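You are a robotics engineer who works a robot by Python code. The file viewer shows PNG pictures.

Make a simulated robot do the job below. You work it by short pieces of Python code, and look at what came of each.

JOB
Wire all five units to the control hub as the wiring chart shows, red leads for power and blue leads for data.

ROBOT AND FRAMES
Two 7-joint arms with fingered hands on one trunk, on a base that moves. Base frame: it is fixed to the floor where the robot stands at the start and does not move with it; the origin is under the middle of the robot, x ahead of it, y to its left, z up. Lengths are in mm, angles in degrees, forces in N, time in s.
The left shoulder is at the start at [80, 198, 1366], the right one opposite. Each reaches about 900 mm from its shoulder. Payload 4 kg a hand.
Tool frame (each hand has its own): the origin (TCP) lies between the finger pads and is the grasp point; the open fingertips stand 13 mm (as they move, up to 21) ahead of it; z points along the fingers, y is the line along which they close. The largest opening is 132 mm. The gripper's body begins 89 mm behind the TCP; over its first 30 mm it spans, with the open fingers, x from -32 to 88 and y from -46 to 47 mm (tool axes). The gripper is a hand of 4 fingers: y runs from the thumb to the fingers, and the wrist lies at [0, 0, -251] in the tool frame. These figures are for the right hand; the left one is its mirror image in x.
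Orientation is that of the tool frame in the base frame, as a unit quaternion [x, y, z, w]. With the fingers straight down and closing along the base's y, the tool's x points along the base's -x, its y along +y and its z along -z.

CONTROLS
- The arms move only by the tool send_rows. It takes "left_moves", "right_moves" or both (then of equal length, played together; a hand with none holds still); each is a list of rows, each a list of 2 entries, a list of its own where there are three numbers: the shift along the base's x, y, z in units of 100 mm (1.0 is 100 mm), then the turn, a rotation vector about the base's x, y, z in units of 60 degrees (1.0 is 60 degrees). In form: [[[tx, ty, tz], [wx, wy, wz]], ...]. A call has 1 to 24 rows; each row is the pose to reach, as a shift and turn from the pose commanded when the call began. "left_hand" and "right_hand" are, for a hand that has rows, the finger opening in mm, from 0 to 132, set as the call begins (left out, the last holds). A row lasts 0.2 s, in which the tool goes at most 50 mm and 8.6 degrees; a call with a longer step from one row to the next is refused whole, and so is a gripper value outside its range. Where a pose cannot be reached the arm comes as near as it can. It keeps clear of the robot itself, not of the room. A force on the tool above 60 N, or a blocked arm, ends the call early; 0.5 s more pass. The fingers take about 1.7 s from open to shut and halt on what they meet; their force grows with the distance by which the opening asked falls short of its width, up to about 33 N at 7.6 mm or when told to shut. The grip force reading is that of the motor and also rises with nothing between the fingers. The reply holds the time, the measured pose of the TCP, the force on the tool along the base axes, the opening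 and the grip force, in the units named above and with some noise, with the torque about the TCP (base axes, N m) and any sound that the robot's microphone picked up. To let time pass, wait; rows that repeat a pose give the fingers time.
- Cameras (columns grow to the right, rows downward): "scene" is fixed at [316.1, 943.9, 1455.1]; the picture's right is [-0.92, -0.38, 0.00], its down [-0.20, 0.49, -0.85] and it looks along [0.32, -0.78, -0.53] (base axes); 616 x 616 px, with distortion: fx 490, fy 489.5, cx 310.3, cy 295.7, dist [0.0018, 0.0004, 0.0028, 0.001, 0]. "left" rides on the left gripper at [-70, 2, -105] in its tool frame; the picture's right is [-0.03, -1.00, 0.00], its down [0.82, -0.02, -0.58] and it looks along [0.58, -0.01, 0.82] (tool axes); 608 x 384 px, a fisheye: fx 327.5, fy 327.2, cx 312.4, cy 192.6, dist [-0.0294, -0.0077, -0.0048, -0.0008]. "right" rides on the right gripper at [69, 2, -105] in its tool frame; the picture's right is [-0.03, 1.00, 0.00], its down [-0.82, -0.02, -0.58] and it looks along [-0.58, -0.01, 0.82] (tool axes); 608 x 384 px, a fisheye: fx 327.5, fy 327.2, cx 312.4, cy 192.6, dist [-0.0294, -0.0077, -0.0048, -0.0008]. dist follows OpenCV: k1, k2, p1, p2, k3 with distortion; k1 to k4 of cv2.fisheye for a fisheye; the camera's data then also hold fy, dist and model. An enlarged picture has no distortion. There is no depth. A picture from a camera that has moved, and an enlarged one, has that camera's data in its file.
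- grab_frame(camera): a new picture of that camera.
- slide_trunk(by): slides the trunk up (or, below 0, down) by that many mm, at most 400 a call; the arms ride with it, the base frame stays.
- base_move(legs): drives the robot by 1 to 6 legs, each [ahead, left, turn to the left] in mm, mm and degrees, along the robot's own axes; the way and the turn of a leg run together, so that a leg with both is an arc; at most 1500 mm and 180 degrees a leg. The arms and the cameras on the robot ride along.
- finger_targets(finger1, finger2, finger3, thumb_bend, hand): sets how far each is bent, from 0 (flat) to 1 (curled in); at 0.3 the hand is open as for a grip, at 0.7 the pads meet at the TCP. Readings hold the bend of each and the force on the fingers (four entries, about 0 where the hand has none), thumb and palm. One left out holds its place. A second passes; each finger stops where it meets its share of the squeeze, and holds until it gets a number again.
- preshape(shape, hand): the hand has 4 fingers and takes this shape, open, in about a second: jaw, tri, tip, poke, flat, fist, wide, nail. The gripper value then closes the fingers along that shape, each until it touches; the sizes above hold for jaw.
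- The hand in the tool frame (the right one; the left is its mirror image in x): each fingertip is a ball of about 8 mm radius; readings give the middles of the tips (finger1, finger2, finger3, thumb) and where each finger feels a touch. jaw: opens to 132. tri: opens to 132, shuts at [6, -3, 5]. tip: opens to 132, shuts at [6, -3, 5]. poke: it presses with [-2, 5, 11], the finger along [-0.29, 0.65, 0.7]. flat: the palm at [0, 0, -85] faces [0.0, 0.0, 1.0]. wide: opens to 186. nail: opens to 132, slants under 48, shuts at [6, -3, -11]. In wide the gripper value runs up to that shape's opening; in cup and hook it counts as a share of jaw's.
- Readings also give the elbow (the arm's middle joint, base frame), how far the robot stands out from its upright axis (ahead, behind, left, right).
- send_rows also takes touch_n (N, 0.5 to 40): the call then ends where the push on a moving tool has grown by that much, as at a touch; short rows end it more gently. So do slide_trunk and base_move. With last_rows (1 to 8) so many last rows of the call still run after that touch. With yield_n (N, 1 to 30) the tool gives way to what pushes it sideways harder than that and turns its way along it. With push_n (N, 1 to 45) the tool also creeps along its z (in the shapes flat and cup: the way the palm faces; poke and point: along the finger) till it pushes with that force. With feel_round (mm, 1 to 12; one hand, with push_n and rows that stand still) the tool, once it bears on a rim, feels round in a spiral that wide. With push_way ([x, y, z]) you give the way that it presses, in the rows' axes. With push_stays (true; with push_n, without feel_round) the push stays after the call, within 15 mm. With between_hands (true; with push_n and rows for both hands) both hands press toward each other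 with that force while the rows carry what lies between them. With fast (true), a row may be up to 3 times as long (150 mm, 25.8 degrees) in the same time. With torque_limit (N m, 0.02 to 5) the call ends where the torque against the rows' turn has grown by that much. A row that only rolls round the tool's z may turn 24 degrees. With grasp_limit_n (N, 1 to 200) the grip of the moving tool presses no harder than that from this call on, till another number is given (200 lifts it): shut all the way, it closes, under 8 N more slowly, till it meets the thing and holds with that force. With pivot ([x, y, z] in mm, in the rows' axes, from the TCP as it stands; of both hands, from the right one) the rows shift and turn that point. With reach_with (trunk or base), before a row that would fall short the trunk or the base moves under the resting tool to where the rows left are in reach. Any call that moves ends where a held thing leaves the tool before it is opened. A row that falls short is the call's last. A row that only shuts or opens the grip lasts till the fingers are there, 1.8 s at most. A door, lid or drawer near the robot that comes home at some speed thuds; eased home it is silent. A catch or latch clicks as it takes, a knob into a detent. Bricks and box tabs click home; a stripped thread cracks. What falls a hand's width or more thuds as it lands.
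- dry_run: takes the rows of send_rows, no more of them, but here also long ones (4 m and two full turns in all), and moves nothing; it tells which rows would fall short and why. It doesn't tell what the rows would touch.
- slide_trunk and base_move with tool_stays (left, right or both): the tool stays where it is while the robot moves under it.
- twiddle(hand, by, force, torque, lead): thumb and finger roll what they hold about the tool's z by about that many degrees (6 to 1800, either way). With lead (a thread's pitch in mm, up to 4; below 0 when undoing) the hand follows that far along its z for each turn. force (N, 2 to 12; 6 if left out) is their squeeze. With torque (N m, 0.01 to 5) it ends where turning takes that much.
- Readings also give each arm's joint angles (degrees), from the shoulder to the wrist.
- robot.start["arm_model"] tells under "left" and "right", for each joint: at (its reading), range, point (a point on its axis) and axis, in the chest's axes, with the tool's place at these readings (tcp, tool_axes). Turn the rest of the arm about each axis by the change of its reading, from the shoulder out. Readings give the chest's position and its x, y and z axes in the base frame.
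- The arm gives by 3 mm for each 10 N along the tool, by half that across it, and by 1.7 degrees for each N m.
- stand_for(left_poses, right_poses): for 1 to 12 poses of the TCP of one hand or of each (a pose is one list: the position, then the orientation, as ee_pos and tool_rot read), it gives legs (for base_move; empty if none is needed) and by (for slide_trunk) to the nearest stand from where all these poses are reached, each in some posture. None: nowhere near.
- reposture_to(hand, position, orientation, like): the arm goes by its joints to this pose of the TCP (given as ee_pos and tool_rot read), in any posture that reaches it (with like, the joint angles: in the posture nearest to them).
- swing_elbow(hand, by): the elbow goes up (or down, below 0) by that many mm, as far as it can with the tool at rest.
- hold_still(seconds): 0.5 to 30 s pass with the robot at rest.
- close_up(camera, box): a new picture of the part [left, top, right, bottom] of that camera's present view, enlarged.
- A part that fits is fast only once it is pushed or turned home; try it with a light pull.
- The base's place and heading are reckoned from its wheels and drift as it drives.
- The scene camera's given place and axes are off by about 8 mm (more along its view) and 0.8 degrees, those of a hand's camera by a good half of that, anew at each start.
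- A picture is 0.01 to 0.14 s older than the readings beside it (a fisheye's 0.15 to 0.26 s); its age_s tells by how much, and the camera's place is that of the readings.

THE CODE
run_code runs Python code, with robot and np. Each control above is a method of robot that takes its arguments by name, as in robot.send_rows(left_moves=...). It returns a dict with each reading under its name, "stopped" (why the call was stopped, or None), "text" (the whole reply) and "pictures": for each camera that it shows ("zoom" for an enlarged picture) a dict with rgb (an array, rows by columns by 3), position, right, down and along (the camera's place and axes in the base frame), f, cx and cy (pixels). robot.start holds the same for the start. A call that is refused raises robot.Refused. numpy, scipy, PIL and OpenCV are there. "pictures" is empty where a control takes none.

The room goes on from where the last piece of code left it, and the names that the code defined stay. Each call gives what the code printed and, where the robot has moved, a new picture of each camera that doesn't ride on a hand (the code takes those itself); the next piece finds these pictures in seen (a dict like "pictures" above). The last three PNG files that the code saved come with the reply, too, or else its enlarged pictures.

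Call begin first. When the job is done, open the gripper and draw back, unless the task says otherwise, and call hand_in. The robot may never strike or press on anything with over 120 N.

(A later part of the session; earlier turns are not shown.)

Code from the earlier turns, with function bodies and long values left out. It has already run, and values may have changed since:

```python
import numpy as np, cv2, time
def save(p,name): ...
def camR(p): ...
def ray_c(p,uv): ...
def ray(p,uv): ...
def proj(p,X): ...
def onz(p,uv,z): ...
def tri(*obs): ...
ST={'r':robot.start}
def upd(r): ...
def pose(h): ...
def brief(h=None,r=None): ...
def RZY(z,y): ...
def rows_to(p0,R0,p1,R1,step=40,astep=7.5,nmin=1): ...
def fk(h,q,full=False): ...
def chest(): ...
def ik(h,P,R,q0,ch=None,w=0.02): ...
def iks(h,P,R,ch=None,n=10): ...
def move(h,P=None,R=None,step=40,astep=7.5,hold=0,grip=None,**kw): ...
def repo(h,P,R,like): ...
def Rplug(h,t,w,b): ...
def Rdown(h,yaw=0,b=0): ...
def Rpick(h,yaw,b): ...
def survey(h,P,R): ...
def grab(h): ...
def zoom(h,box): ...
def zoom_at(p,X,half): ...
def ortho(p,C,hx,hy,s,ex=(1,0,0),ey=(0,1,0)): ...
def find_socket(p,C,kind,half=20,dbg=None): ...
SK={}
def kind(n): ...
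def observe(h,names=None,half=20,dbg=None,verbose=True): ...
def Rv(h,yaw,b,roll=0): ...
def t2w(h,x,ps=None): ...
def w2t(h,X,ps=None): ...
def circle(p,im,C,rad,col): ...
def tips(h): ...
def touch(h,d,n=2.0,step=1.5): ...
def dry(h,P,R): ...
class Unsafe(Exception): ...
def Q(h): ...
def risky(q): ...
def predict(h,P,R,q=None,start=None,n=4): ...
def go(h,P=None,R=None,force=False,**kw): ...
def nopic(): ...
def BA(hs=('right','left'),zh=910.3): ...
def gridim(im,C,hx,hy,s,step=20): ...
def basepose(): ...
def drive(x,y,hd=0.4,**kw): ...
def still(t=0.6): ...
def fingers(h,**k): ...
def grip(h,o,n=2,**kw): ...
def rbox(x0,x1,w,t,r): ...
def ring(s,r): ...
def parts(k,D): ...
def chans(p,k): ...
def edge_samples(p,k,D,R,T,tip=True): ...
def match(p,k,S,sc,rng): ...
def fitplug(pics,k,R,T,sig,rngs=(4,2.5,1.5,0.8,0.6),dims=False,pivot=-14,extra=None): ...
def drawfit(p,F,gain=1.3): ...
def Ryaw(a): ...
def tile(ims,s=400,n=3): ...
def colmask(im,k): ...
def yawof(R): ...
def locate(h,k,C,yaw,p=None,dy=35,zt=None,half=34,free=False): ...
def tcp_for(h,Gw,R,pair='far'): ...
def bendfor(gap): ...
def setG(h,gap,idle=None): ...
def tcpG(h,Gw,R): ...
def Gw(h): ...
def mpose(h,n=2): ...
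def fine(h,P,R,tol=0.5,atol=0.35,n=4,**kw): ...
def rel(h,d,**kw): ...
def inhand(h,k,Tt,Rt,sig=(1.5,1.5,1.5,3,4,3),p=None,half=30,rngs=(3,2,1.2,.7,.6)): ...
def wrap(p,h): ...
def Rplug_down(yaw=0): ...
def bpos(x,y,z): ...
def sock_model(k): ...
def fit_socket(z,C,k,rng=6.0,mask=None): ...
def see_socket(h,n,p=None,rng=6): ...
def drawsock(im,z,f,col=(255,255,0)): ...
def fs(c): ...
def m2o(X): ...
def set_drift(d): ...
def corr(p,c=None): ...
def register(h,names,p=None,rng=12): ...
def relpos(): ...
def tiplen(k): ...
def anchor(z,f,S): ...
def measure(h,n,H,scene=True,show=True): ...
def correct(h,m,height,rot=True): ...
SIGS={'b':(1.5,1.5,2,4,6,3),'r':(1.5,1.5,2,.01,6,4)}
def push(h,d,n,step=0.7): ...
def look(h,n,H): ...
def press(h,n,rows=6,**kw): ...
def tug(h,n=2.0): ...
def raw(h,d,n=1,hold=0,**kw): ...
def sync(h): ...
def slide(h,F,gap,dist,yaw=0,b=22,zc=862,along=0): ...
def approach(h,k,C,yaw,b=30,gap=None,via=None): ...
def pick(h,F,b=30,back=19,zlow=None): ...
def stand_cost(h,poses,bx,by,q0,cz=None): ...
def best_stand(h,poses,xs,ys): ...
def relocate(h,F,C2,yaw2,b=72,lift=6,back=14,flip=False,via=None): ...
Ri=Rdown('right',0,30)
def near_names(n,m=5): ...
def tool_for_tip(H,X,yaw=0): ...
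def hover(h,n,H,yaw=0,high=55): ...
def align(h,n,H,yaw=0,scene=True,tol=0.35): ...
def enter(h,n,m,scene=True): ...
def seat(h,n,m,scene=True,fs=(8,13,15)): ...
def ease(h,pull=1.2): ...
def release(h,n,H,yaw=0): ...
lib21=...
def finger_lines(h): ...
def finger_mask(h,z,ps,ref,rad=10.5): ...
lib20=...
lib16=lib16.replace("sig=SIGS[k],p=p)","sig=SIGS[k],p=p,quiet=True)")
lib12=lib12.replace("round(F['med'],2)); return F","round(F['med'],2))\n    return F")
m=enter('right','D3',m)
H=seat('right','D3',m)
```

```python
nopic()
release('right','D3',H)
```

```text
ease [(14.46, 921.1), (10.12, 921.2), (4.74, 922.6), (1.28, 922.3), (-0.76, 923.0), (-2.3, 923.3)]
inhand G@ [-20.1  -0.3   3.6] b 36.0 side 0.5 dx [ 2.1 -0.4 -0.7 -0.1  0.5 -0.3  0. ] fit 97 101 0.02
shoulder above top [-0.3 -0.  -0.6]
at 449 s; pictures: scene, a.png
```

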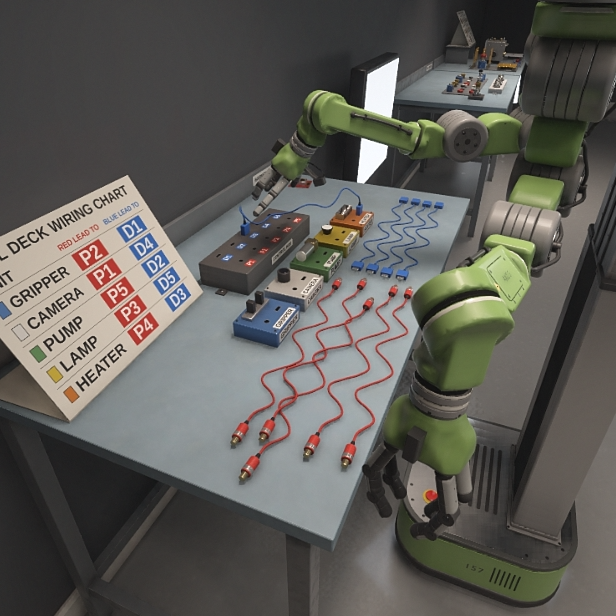

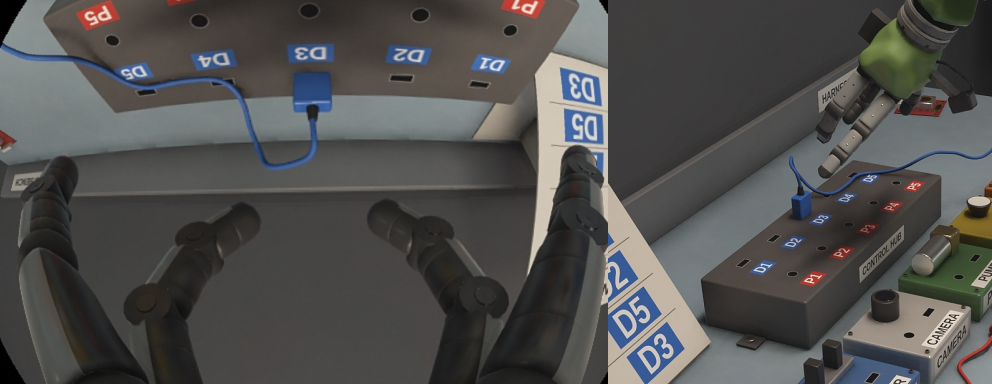

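```python
nopic()
def jaw(h,o=60):
    upd(robot.preshape(shape='jaw',hand=h)); grip(h,o); sync(h)
rel('right',(-40,0,30)); jaw('right')
Rd=Rdown('right',0,20)
go('right',(700,-60,1050),Rd)
drive(56,-280)
go('right',tcp_for('right',(490,-98,910),Rd,'near'),Rd); still(); brief('right')
p=grab('right'); save(p,'a.png')
F1=locate('right','b',(505,-97),90,p); F2=locate('right','b',(542,-95),90,p)
```

```text
base [51.4, -279.0, 1.0] None
right t 461.1 pos [506.1, -93.1, 920.5] z [0.343, -0.002, -0.939] y [-0.002, 1.0, -0.002] F [0.6, -0.1, 0.7] T [0.02, -0.01, -0.01] open 59.9 gf 0.1 ff [0.0, 0.1, 0.0, 0.0, 0.1, 0.0] J [-51.9, -2.0, 70.6, 30.0, 16.9, -104.3, -5.0] stop None
plug b C [ 506.1 -100.1  856.5] yaw 90.2 fit 162 167 0.09 score 0.88
plug b C [544.1 -96.1 856.5] yaw 90.2 fit 118 122 0.05 score 0.75
at 461 s; pictures: scene, a.png
```

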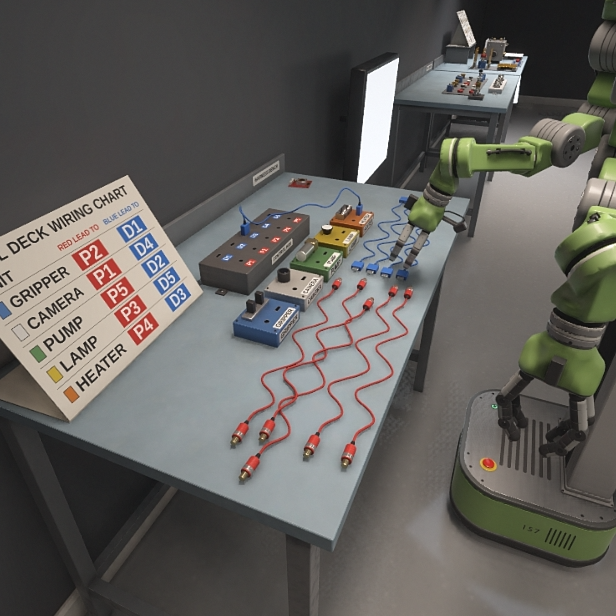

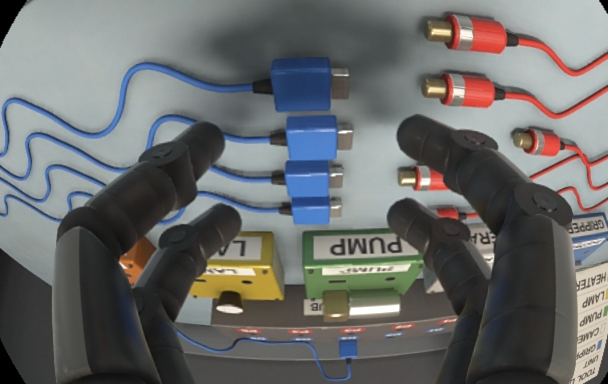

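```python
nopic()
slide('right',F1,12,38,along=-2)
p=grab('right'); save(p,'a.png'); F1=locate('right','b',F1['C']-[36,0,0],90,p); F2=locate('right','b',F2['C'],90,p)
```

```text
slide: stopped down True z 868.2 stopped across False [-0.2, -1.1, 0.7]
plug b C [ 468.8 -100.5  856.5] yaw 101.5 fit 134 163 0.1 score 0.94
plug b C [544.9 -94.2 856.5] yaw 90.1 fit 122 122 0.05 score 0.81
at 475 s; pictures: scene, a.png
```

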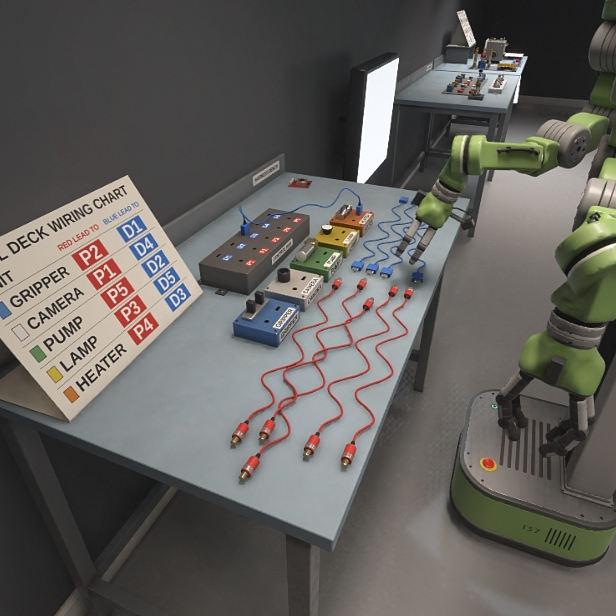

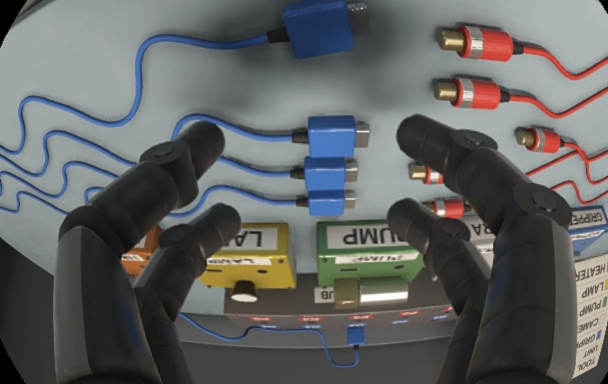

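```python
nopic()
rel('right',(0,0,30))
F1=approach('right','b',F1['C'],F1['yaw'],gap=35); brief('right')
H=pick('right',F1)
assert abs(H['Rt'].apply([1,0,0])[1])<0.06 and H['n']>80
rel('right',(20,-30,90),step=25)
go('right',tcpG('right',(610,-212,1010),Ri),Ri)
H=hover('right','lampD',H); brief('right')
```

```text
plug b C [ 469.  -100.5  856.5] yaw 101.3 fit 147 148 0.02 score 0.83
right t 481.4 pos [469.7, -101.0, 932.7] z [-0.172, 0.847, -0.503] y [0.98, 0.199, -0.001] F [-0.5, 0.0, -0.2] T [0.01, -0.02, 0.0] open 186.1 gf 0.0 ff [0.1, 0.0, 0.1, 0.0, 0.1, 0.0] J [-21.8, -19.5, 81.3, 20.5, 87.7, -90.9, 25.8] stop None
plug b C [ 470.5 -100.8  856.5] yaw 101.2 fit 148 148 0.03 score 0.93
corr [  1.1   0.2 -16.3]
[] stopped in row 1 (right hand): the held thing left the tool; the commanded pose is now the measured one
[] stopped in row 1 (right hand): the held thing left the tool; the commanded pose is now the measured one
plug b C [ 469.2 -100.9  856.4] yaw 101.2 fit 149 149 0.01 score 0.93
touched False Gz 860.3 G in plug [-18.5  -0.1   2.7] [0.1, 0.0, 0.1, 0.0]
forces [0.0, 11.6, 11.2, 0.0] [[-18.9, 17.0, 5.3], [-18.2, -18.1, 4.4]]
inhand G@ [-16.8   0.2   2.1] b 28.7 side -0.5 dx [-1.7 -0.3  0.6 -0.   0.1  0.4  0. ] fit 97 97 0.01
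inhand G@ [-16.8   0.3   2. ] b 28.4 side -0.6 dx [ 0.  -0.   0.   0.2  0.3  0.1  0. ] fit 97 97 0.01
inhand G@ [-17.    0.3   2.2] b 29.1 side -0.2 dx [ 0.2 -0.  -0.2 -0.4 -0.7 -0.4  0. ] fit 83 86 0.02
drift [5.56 1.39 0.18] ['lampD', 'lampP', 'heatP', 'pumpD'] res 0.18
right t 503.5 pos [663.4, -209.6, 961.6] z [0.479, 0.012, -0.878] y [-0.005, 1.0, 0.011] F [0.1, -0.4, -0.1] T [0.02, -0.01, -0.02] open 189.4 gf 10.8 ff [0.0, 11.0, 11.1, 0.0, 0.0, 0.1] J [-31.3, 2.6, 63.1, 39.3, 14.6, -96.1, -29.2] stop None
at 504 s; pictures: scene, a.png
```

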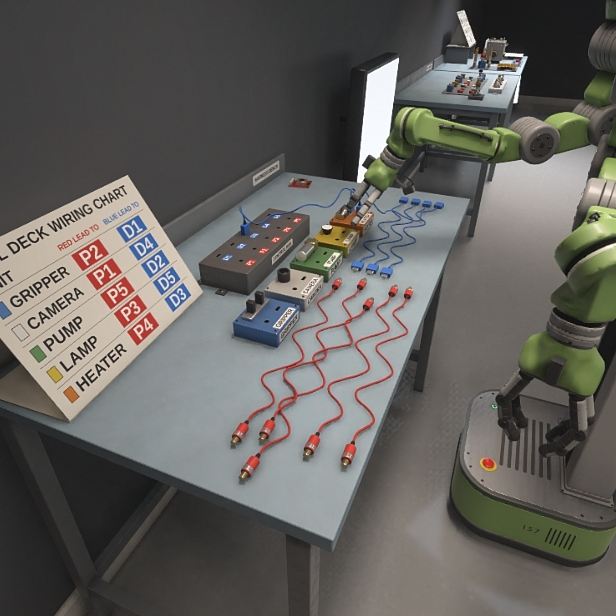

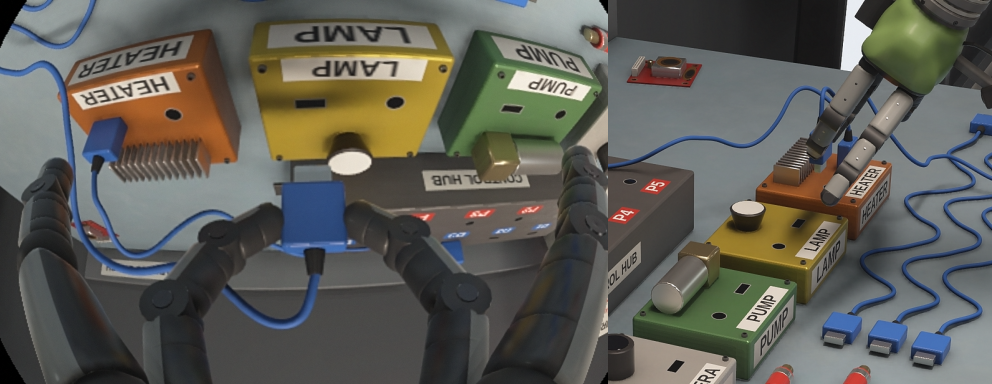

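```python
nopic()
def plug_in(h,n,H,yaw=0,**kw):
    global m
    m=align(h,n,H,yaw,**kw); m=enter(h,n,m); H=seat(h,n,m); release(h,n,H,yaw); return H
H=plug_in('right','lampD',H)
```

```text
tip [ 0.34 -3.05  8.53] own only [ 0.99 -3.12  8.55] tilt [-0.   1.3  0.2] sock 48 -0.1 44 edges [98, 90] 188 slide 0.2
tip [-0.77  0.02  3.97] own only [0.82 0.04 3.06] tilt [-0.2  0.2 -0.1] sock 48 0.0 31 edges [99, 84] 183 slide -1.8
tip [1.19 0.05 4.73] own only [2.02 0.03 4.35] tilt [-0.1  0.1  0.1] sock 48 -0.3 32 edges [98, 87] 185 slide -0.7
tip [ 0.19 -1.18  4.21] own only [ 1.04 -1.19  3.67] tilt [-0.1  0.1  0.1] sock 48 -0.1 29 edges [98, 88] 186 slide -1.1
tip [-0.03  0.25  4.58] own only [0.15 0.25 4.49] tilt [-0.1 -0.   0.1] sock 48 -0.1 31 edges [98, 91] 189 slide -0.1
down True [0.4, 0.4, 0.6]
press 3 None [ 0.8  0.4 -2.2] [-0.3, -2.4, 3.2] [0.1, 11.0, 12.2, 0.0] []
tip [ 0.08  0.72 -1.3 ] own only [-0.23  0.67 -1.32] tilt [-0.1  0.8  0.5] sock 27 -0.1 23 edges [101, 93] 188 slide -0.2
press 8 [-1.6, -1.6, 6.3] [] None
tip [ 0.62  0.26 -1.98] own only [ 1.82  0.28 -3.07] tilt [ 0.8 -1.5 -0.1] sock 31 -0.1 23 edges [98, 77] 174 slide -2.5
press 13 [-0.4, -2.0, 12.1] [] None
tip [ 0.5   0.34 -5.06] own only [-1.13  0.44 -4.58] tilt [-0.   0.  -0.2] sock 38 0.1 26 edges [100, 88] 174 slide 0.9
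press 15 [-2.5, -2.5, 14.2] ['heard: snap'] None
inhand G@ [-13.8  -1.1  -0.5] b 26.1 side 0.1 dx [-0.7  0.3  2.1 -1.   5.  -0.3  0. ] fit 96 103 0.07
shoulder above top [-2.7  1.2  0.5]
ease [(14.43, 894.5), (8.76, 896.0), (5.0, 896.4), (0.73, 897.0), (-1.65, 897.6)]
inhand G@ [-15.9  -0.4  -0.3] b 26.0 side 0.2 dx [ 2.  -0.7 -0.2  0.3  0.1 -0.1  0. ] fit 95 101 0.08
shoulder above top [-3.2  0.7  0.5]
at 535 s; pictures: scene, a.png
```

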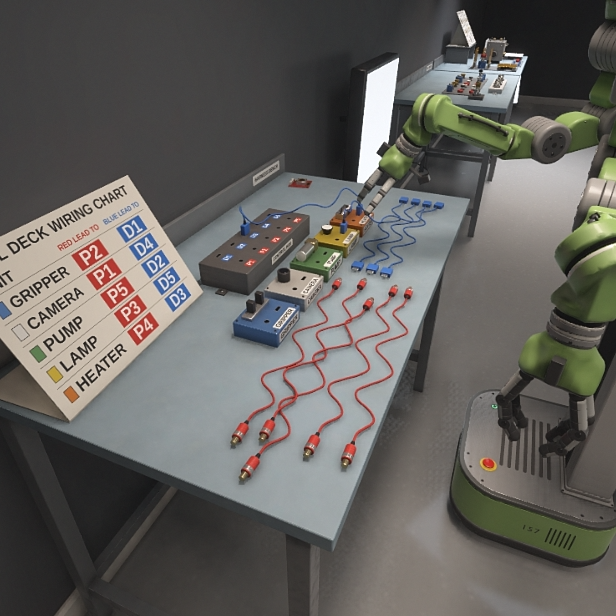

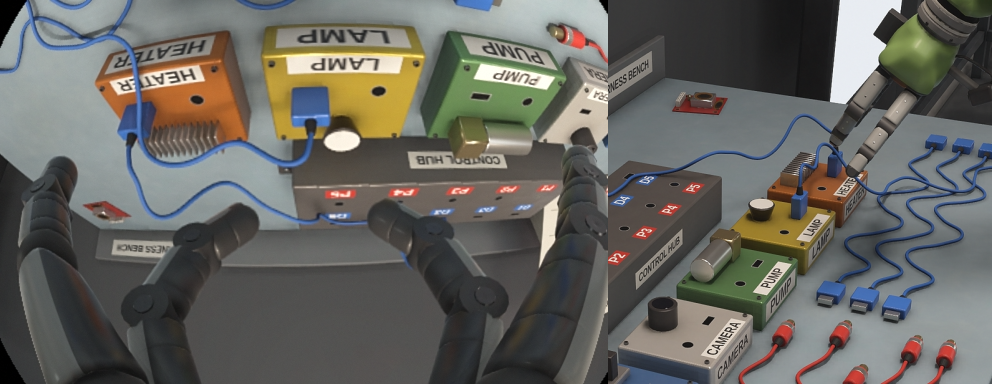

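```python
nopic()
rel('right',(-40,0,30)); jaw('right')
Rp=Rpick('right',-102,30)
o=best_stand('right',[(tcp_for('right',(480,-580,905),Rd,'near'),Rd),(tcp_for('right',(480,-580,865),Rd,'near'),Rd),(tcpG('right',(465,-575,915),Rp),Rp),(tcpG('right',(465,-575,860),Rp),Rp)],[-120,-80,-40],[-330,-280,-230,-180])
go('right',(600,-380,1010),Rd)
drive(o[1],o[2])
go('right',tcp_for('right',(490,-582,910),Rd,'near'),Rd); still(); brief('right')
p=grab('right'); save(p,'a.png')
F1=locate('right','b',(507,-582),-90,p); F2=locate('right','b',(545,-580),-90,p)
```

```text
3.8 -40 -180 [[29, -13, 67, 51, 43, -105, -85], [29, -13, 65, 47, 39, -97, -89], [-1, 2, 56, 28, -16, -123, -127], [-1, 8, 48, 20, -19, -115, -123]]
4.0 -40 -230 [[23, -20, 70, 55, 41, -105, -79], [23, -20, 68, 51, 37, -97, -83], [-7, 3, 56, 26, -10, -131, -118], [-7, 9, 47, 19, -13, -123, -115]]
base [-40.6, -169.5, 1.2] None
right t 548.0 pos [507.6, -584.4, 919.9] z [0.339, 0.004, -0.941] y [-0.001, 1.0, 0.004] F [0.0, 0.1, -0.4] T [-0.02, 0.01, 0.01] open 60.3 gf 0.1 ff [0.0, 0.1, 0.0, 0.0, 0.0, 0.0] J [30.7, -10.4, 67.1, 47.7, 43.1, -105.2, -85.4] stop None
plug b C [ 507.2 -582.2  856.5] yaw -100.6 fit 135 137 0.07 score 0.88
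plug b C [ 544.8 -578.9  856.5] yaw -89.7 fit 102 122 0.08 score 0.75
at 548 s; pictures: scene, a.png
```

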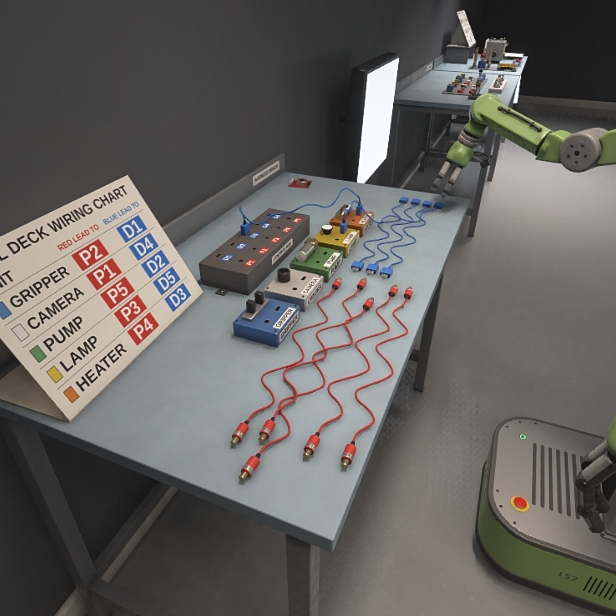

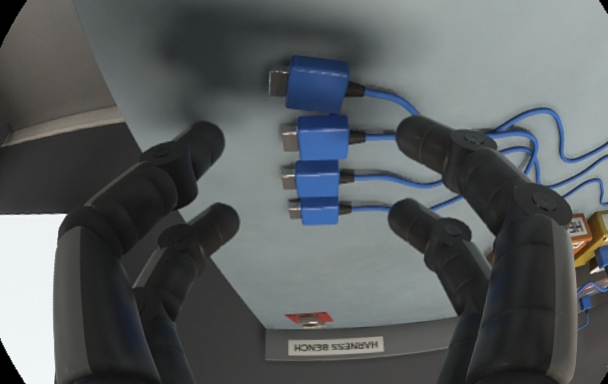

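```python
nopic()
slide('right',F1,11.5,45,along=-3)
p=grab('right'); save(p,'a.png'); F1=locate('right','b',F1['C']-[42,0,0],-108,p)
Rp=Rpick('right',F1['yaw'],30); b=basepose()
o=best_stand('right',[(tcpG('right',np.r_[F1['C'][:2],z],Rp),Rp) for z in (915,860)],[b[0],b[0]+50,b[0]+100],[b[1]-50,b[1],b[1]+50])
```

```text
slide: stopped down True z 870.4 stopped across False [-0.4, -0.5, 0.0]
plug b C [ 460.2 -574.3  856.5] yaw -126.3 fit 121 121 0.07 score 0.81
2.9 59.6 -119.69999999999999 [[11, -3, 59, 30, -1, -142, -108], [11, 3, 51, 23, -6, -132, -107]]
6.8 9.600000000000001 -119.69999999999999 [[10, 14, 46, 23, -1, -141, -106], [10, 21, 35, 17, -6, -130, -105]]
at 563 s; pictures: scene, a.png
```

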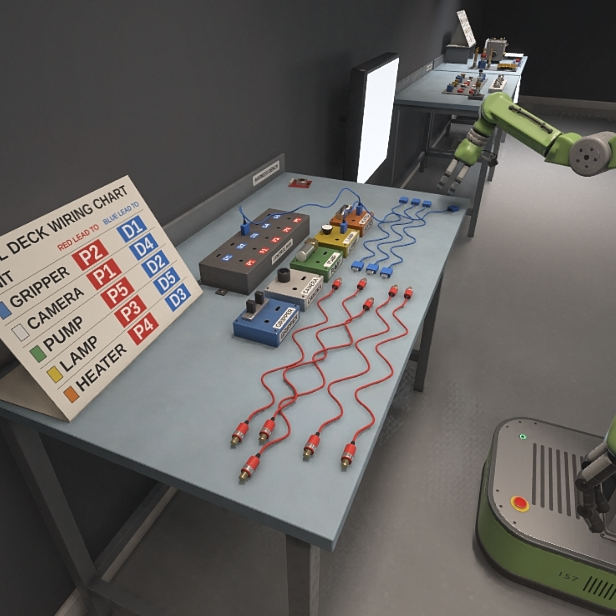

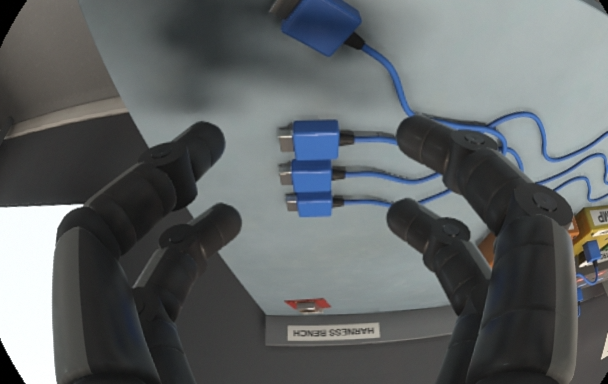

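```python
nopic()
rel('right',(0,0,50))
drive(60,-120)
F1=approach('right','b',F1['C'],F1['yaw'],gap=35); brief('right')
H=pick('right',F1)
assert abs(H['Rt'].apply([1,0,0])[1])<0.06 and H['n']>80
rel('right',(30,20,100),step=25)
go('right',tcpG('right',(720,-470,1030),Ri),Ri); brief('right'); still(); save(grab('right'),'b.png')
```

```text
base [59.3, -126.8, 1.1] None
plug b C [ 460.6 -575.5  856.5] yaw -126.2 fit 148 148 0.06 score 0.93
right t 571.8 pos [459.3, -574.2, 934.5] z [-0.513, -0.696, -0.503] y [-0.805, 0.593, -0.0] F [0.0, 0.5, -1.4] T [0.02, -0.04, 0.0] open 185.9 gf 0.0 ff [0.0, 0.1, 0.1, 0.1, 0.0, 0.1] J [11.2, -3.3, 57.6, 34.1, 1.7, -145.5, -106.3] stop None
plug b C [ 460.4 -575.   856.5] yaw -126.2 fit 149 149 0.07 score 0.95
corr [  1.1   1.2 -17.4]
plug b C [ 461.  -575.4  857.2] yaw -126.1 fit 149 149 0.01 score 0.94
touched True Gz 860.1 G in plug [-19.4  -0.4   3.3] [0.0, 0.0, 0.1, 0.0]
forces [0.1, 11.1, 11.3, 0.0] [[-17.6, 18.3, 5.2], [-17.4, -18.1, 4.2]]
inhand G@ [-17.3  -0.    2.1] b 28.2 side -0.3 dx [-2.1 -0.4  1.2  0.   0.7  0.2  0. ] fit 101 101 0.01
inhand G@ [-17.2  -0.    2.1] b 28.7 side -0.3 dx [-0.  -0.   0.  -0.2 -0.5 -0.   0. ] fit 100 100 0.01
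right t 589.3 pos [701.1, -470.2, 1026.2] z [0.499, -0.002, -0.867] y [0.002, 1.0, -0.001] F [0.4, 0.4, -0.3] T [0.02, 0.0, 0.04] open 186.6 gf 11.3 ff [0.1, 11.1, 11.1, 0.0, 0.1, 0.0] J [20.1, -3.6, 74.1, 40.1, 39.4, -98.4, -77.7] stop None
at 590 s; pictures: scene, a.png, b.png
```

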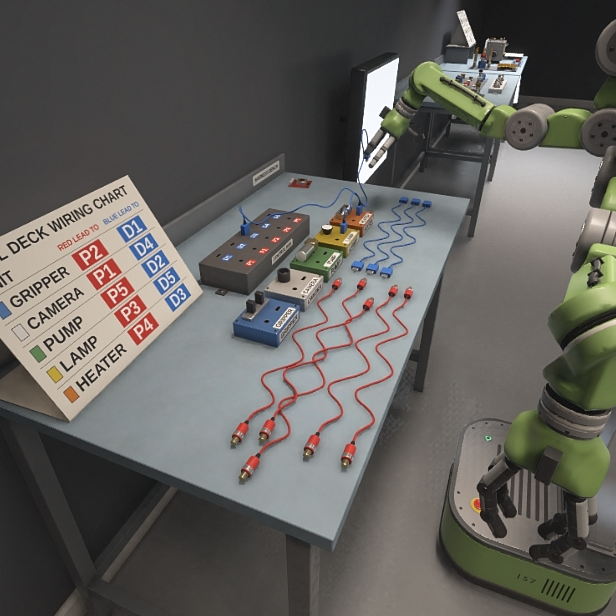

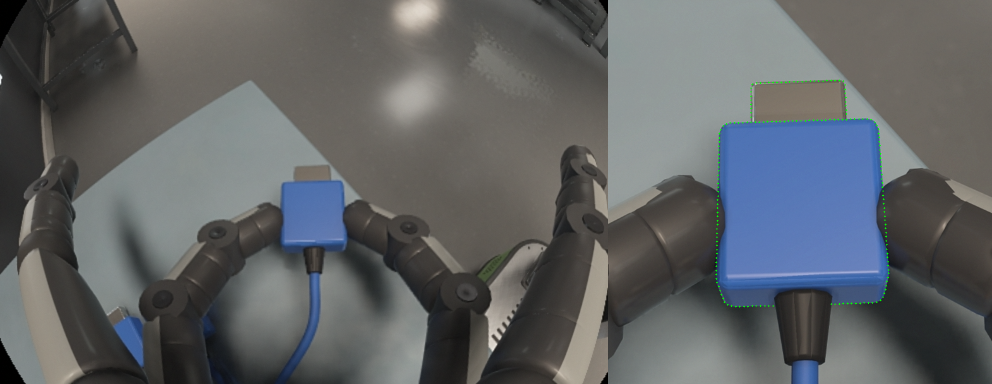

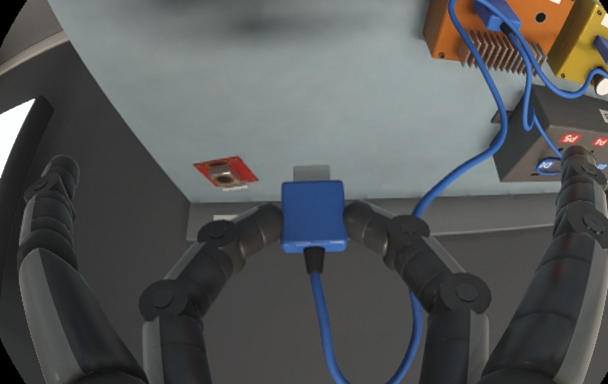

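```python
nopic()
def views(h,X,half=230,name='a.png'):
    p=grab(h); zs=zoom_at(grab('scene'),X,half); save(np.hstack([p['rgb'],cv2.resize(zs['rgb'],(384,384),interpolation=cv2.INTER_AREA)]),name)
go('right',tcpG('right',(660,-340,1080),Ri),Ri,step=25); go('right',tcpG('right',(700,-230,1090),Ri),Ri,step=25); still(); views('right',(760,-230,970),280)
drive(150,-100); still(); views('right',(800,-230,970),280,'b.png'); brief('right')
```

```text
base [145.3, -99.9, 1.0] None
right t 597.0 pos [771.1, -204.6, 1086.3] z [0.5, -0.002, -0.866] y [0.002, 1.0, -0.001] F [-0.1, 0.0, -0.6] T [0.02, 0.0, 0.0] open 186.7 gf 10.5 ff [0.1, 11.1, 11.1, 0.1, 0.0, 0.0] J [-11.4, -8.3, 83.4, 47.7, 31.3, -114.1, -41.8] stop None
at 597 s; pictures: scene, a.png, b.png
```

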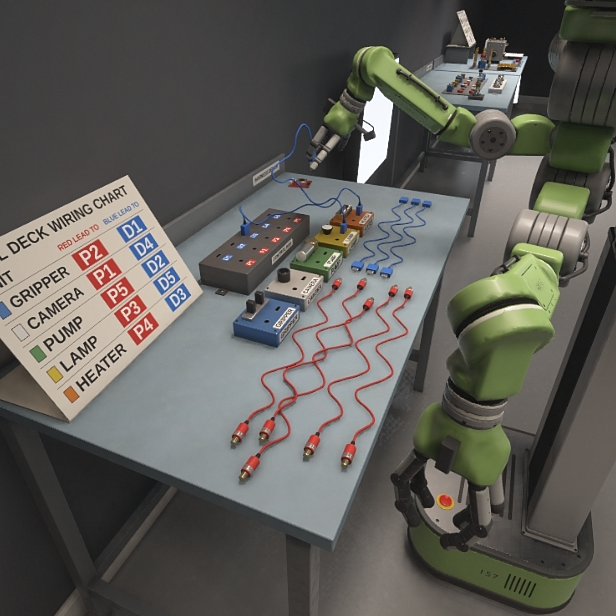

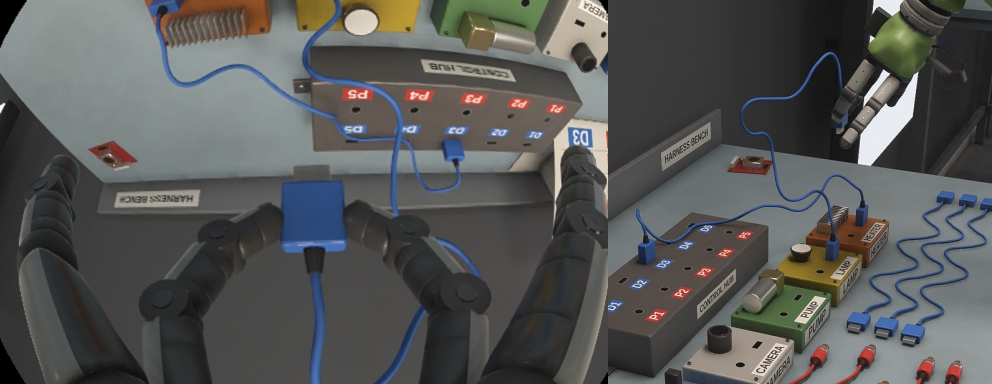

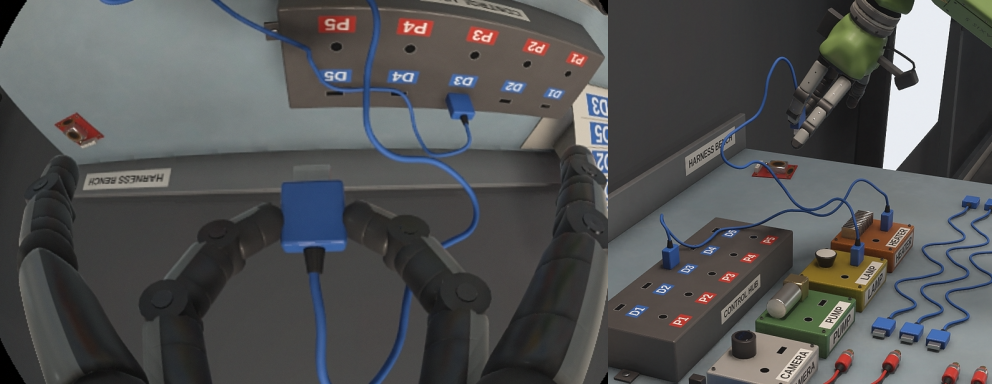

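```python
nopic()
def carve(pics,k,box,step=2.0):
    g=np.stack(np.meshgrid(*[np.arange(a,b,step) for a,b in box],indexing='ij'),-1).reshape(-1,3)
    for p in pics:
        if not len(g): break
        m=colmask(p['rgb'],k); u=np.atleast_2d(proj(p,g)).round().astype(int); ok=(u[:,0]>=0)&(u[:,1]>=0)&(u[:,0]<m.shape[1])&(u[:,1]<m.shape[0])
        g=g[ok][m[u[ok,1],u[ok,0]]>0]
    return g
go('right',tcpG('right',(830,-330,1060),Ri),Ri,step=25); go('right',tcpG('right',(870,-300,1020),Ri),Ri,step=25); still()
p1=grab('right'); register('right',['P5','P4','P3','D2'],p1,14); z1=zoom_at(p1,SK['D5']+[0,20,10],90)
go('right',tcpG('right',(865,-200,1010),Ri),Ri,step=25); still(); p2=grab('right'); z2=zoom_at(p2,SK['D5']+[0,20,10],90)
zs=zoom_at(grab('scene'),SK['D5']+[0,20,10],130)
g=carve([z1,z2,zs],'b',[(840,970),(-250,-80),(913,985)],1.5)
for y in range(-240,-80,12):
    s=g[abs(g[:,1]-y)<1.5]
    if len(s): print(y,len(s),s[:,0].min(),s[:,0].max(),s[:,2].min(),s[:,2].max())
print(SK['D5'],SK['D4']); views('right',SK['D5']+[0,0,40],200)
```

```text
drift [2.85 1.89 0.18] ['P4'] res 0.0
-204 46 858.0 880.5 913.0 983.5
-192 38 862.5 898.5 913.0 940.0
-180 122 865.5 906.0 913.0 947.5
-168 65 853.5 906.0 913.0 953.5
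-156 133 870.0 906.0 913.0 949.0
-144 123 853.5 904.5 913.0 940.0
-132 93 850.5 904.5 913.0 965.5
-120 52 865.5 909.0 913.0 953.5
-108 65 874.5 922.5 913.0 953.5
-96 83 850.5 945.0 923.5 961.0
-84 40 859.5 892.5 928.0 937.0
[ 912.25 -183.31  910.26] [ 912.17 -117.31  910.26]
at 604 s; pictures: scene, a.png
```

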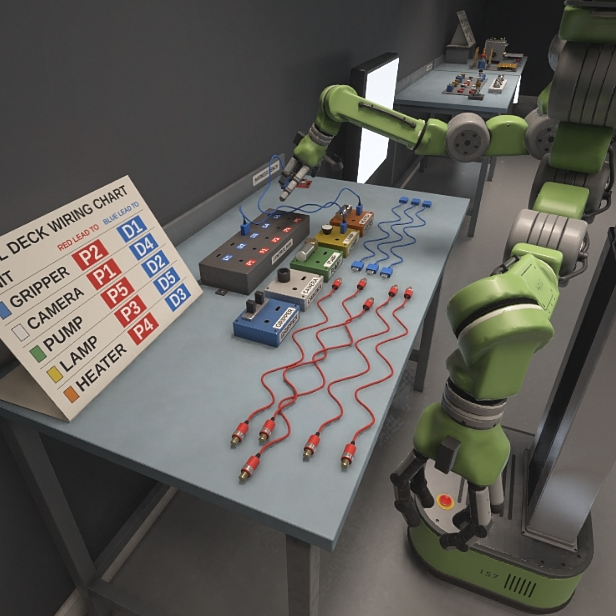

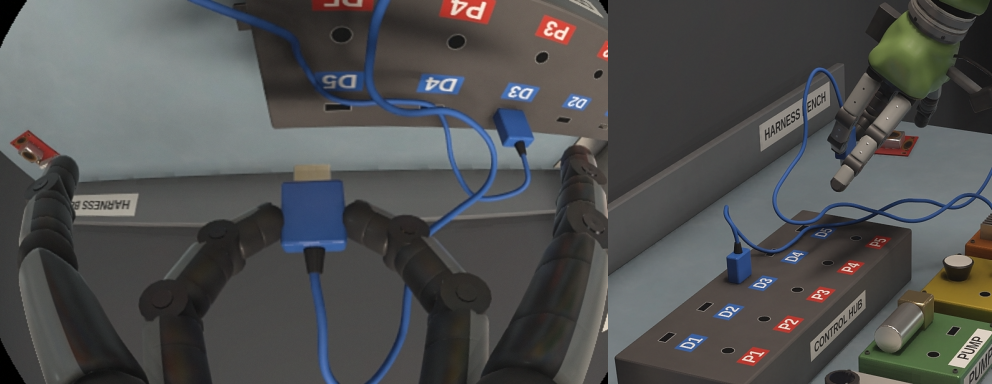

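```python
nopic()
C=(890,-160,912)
def orthos(pics,C,hx,hy,s=3,name='a.png'):
    save(np.hstack([gridim(np.clip(ortho(p,C,hx,hy,s)[0]*1.3,0,255).astype(np.uint8),C,hx,hy,s) for p in pics]),name)
orthos([z2,zs],C,65,90,3)
```

```text
at 604 s; pictures: a.png
```

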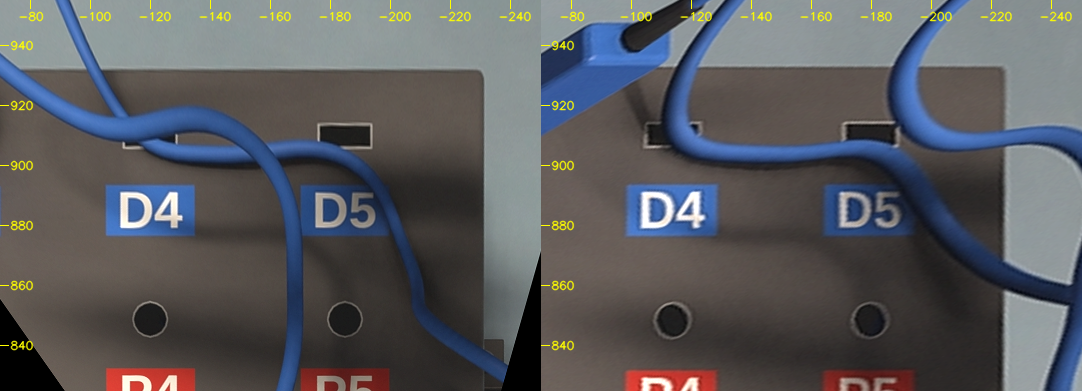

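```python
nopic()
p=grab('right'); H=inhand('right','b',H['Tt'],H['Rt'],sig=SIGS['b'],p=p); register('right',['P5','P4','P3','P2'],p,8)
P,R=tool_for_tip(H,SK['D5']+[-28,13,30]); go('right',P,R,step=15); still(); views('right',SK['D5']+[0,0,30],130,'b.png')
P,R=tool_for_tip(H,SK['D5']+[-28,13,8]); go('right',P,R,step=10); still()
r=touch('right',(0,0,-11),n=1.5,step=0.6); print(r['stopped'],t2w('right',H['Tt']+H['Rt'].apply([9,0,0]))); raw('right',(0,0,1.0))
r=touch('right',(50,0,0),n=2.5,step=2.2); print(r['stopped'],r['right_wrist_force'],t2w('right',H['Tt']+H['Rt'].apply([9,0,0])))
still(); views('right',SK['D5']+[0,0,30],130)
```

```text
inhand G@ [-17.4   0.1   2.3] b 30.9 side -0.5 dx [ 0.2 -0.1 -0.3  0.  -2.2  0.2  0. ] fit 101 101 0.01
drift [3.03 0.25 0.14] ['P5', 'P4', 'P3', 'P2'] res 0.44999999999999996
stopped in row 17 (right hand): the force on the tool changed by as much as was asked; the commanded pose now lies on the row's line, as far along as the tool got [ 883.72 -170.7   908.84]
stopped in row 14 (right hand): the force on the tool changed by as much as was asked; the commanded pose now lies on the row's line, as far along as the tool got [-1.3, -1.2, 2.5] [ 911.01 -172.32  911.93]
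at 616 s; pictures: scene, b.png, a.png
```

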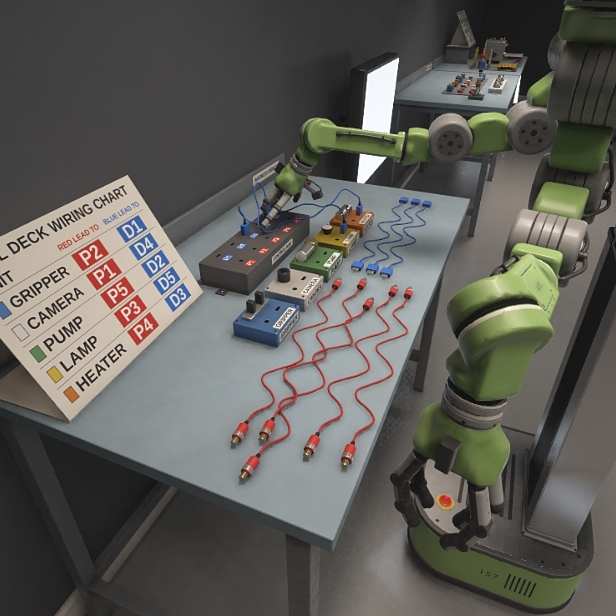

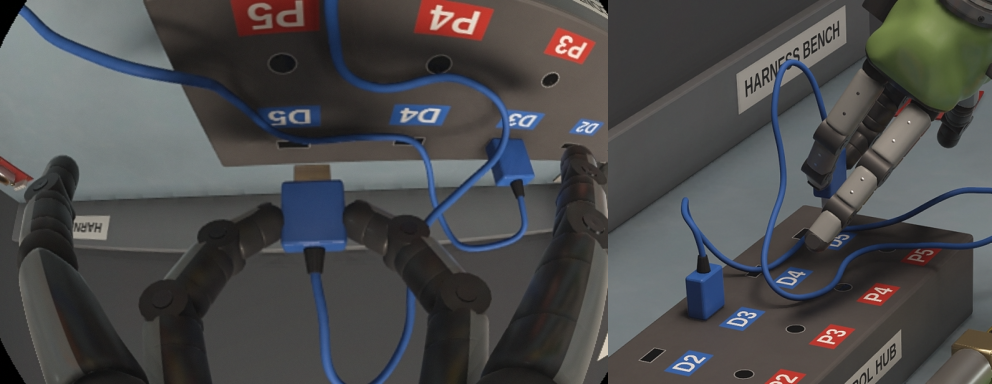

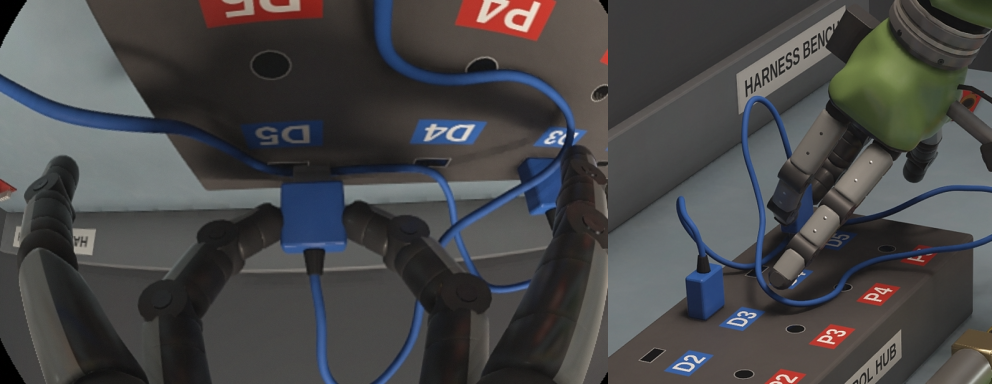

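```python
nopic()
r=still(); print(r['right_mean force'],r['right_finger forces'],r.get('right_touch'))
p=grab('right'); H=inhand('right','b',H['Tt'],H['Rt'],sig=SIGS['b'],p=p); print(H['T']+H['R'].apply([9,0,0])-SK['D5'])
zs=zoom_at(grab('scene'),SK['D5']+[0,0,18],100); save(tile([zoom_at(p,H['T'],45)['rgb'],zs['rgb']],500),'a.png')
```

```text
[-0.55, 0.3, 0.46] [0.0, 11.5, 11.4, 0.0, 0.0, 0.1] [None, [-18.2, 13.5, 4.2], [-18.1, -12.3, 3.4], None]
inhand G@ [-16.9   0.    2.2] b 32.1 side -0.4 dx [-0.4  0.1  0.1 -0.2 -1.2 -0.1  0. ] fit 98 102 0.02
[-1.59 10.48  0.28]
at 617 s; pictures: scene, a.png
```

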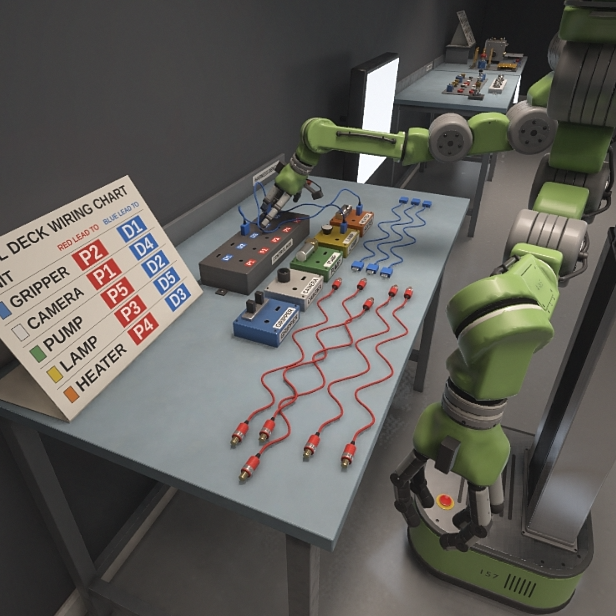

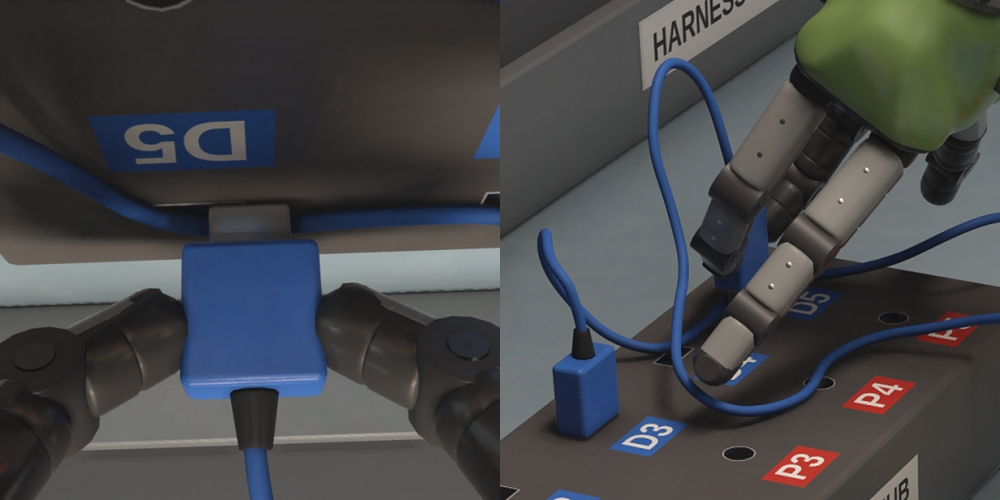

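```python
nopic()
raw('right',(0,0,0.9))
r=touch('right',(24,0,0),n=2.5,step=2); print(r['stopped'],r['right_wrist_force'],t2w('right',H['Tt']+H['Rt'].apply([9,0,0])))
still(); views('right',SK['D5']+[0,0,30],130,'b.png')
sync('right'); rel('right',(-6,0,14),step=6); rel('right',(-25,-10,20),step=10); still(); views('right',SK['D5']+[0,0,30],130)
```

```text
stopped in row 5 (right hand): the force on the tool changed by as much as was asked; the commanded pose now lies on the row's line, as far along as the tool got [0.3, 0.5, -0.6] [ 918.79 -171.55  913.1 ]
at 623 s; pictures: scene, b.png, a.png
```

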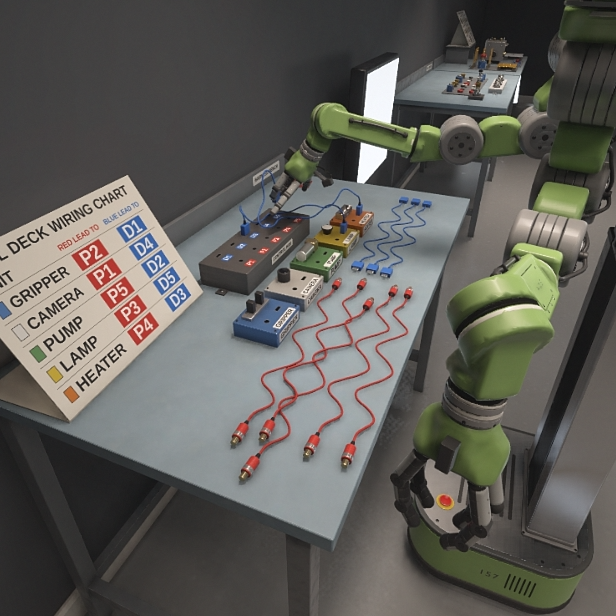

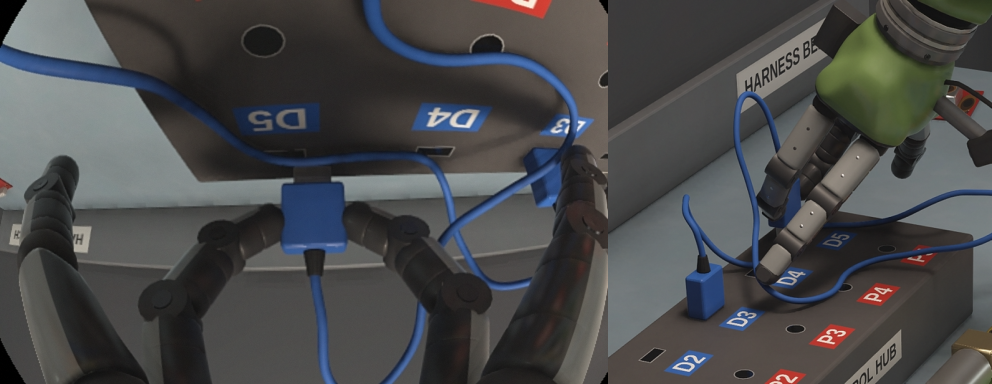

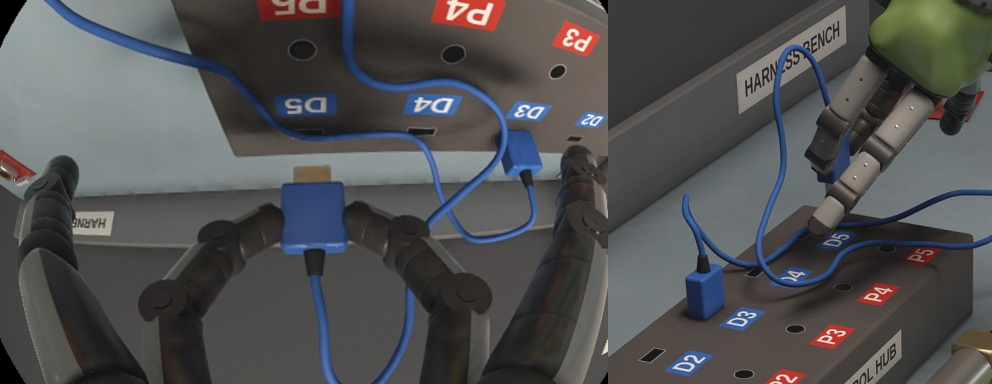

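```python
nopic()
go('right',tcpG('right',(820,-230,1030),Ri),Ri,step=20); go('right',tcpG('right',(740,-270,1060),Ri),Ri,step=20); still()
p1=grab('right'); z1=zoom_at(p1,(800,-280,930),110); zs=zoom_at(grab('scene'),(800,-280,940),170)
go('right',tcpG('right',(740,-370,1060),Ri),Ri,step=20); still(); p2=grab('right'); z2=zoom_at(p2,(800,-280,930),110); zs2=zoom_at(grab('scene'),(800,-280,940),170)
g=carve([z1,z2,zs,zs2],'b',[(690,930),(-380,-170),(915,1000)],1.5)
for x in range(700,920,12):
    s=g[abs(g[:,0]-x)<1.5]
    if len(s): print(x,len(s),'y',s[:,1].min(),s[:,1].max(),'z',s[:,2].min(),s[:,2].max())
save(tile([z1['rgb'],z2['rgb'],zs2['rgb']],400),'a.png')
```

```text
700 8 y -344.0 -341.0 z 936.0 942.0
712 18 y -339.5 -218.0 z 945.0 951.0
724 16 y -339.5 -336.5 z 952.5 958.5
736 16 y -338.0 -308.0 z 958.5 969.0
748 69 y -332.0 -234.5 z 945.0 961.5
760 80 y -329.0 -225.5 z 928.5 943.5
772 45 y -321.5 -288.5 z 916.5 924.0
784 21 y -285.5 -278.0 z 915.0 919.5
796 34 y -273.5 -261.5 z 919.5 928.5
808 40 y -257.0 -242.0 z 928.5 937.5
820 38 y -237.5 -224.0 z 934.5 940.5
832 28 y -221.0 -171.5 z 931.5 943.5
844 20 y -216.5 -210.5 z 925.5 930.0
856 29 y -215.0 -188.0 z 919.5 927.0
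868 36 y -213.5 -180.5 z 915.0 928.5
880 36 y -210.5 -176.0 z 915.0 921.0
892 21 y -203.0 -171.5 z 915.0 927.0
904 79 y -197.0 -171.5 z 915.0 921.0
at 629 s; pictures: scene, a.png
```

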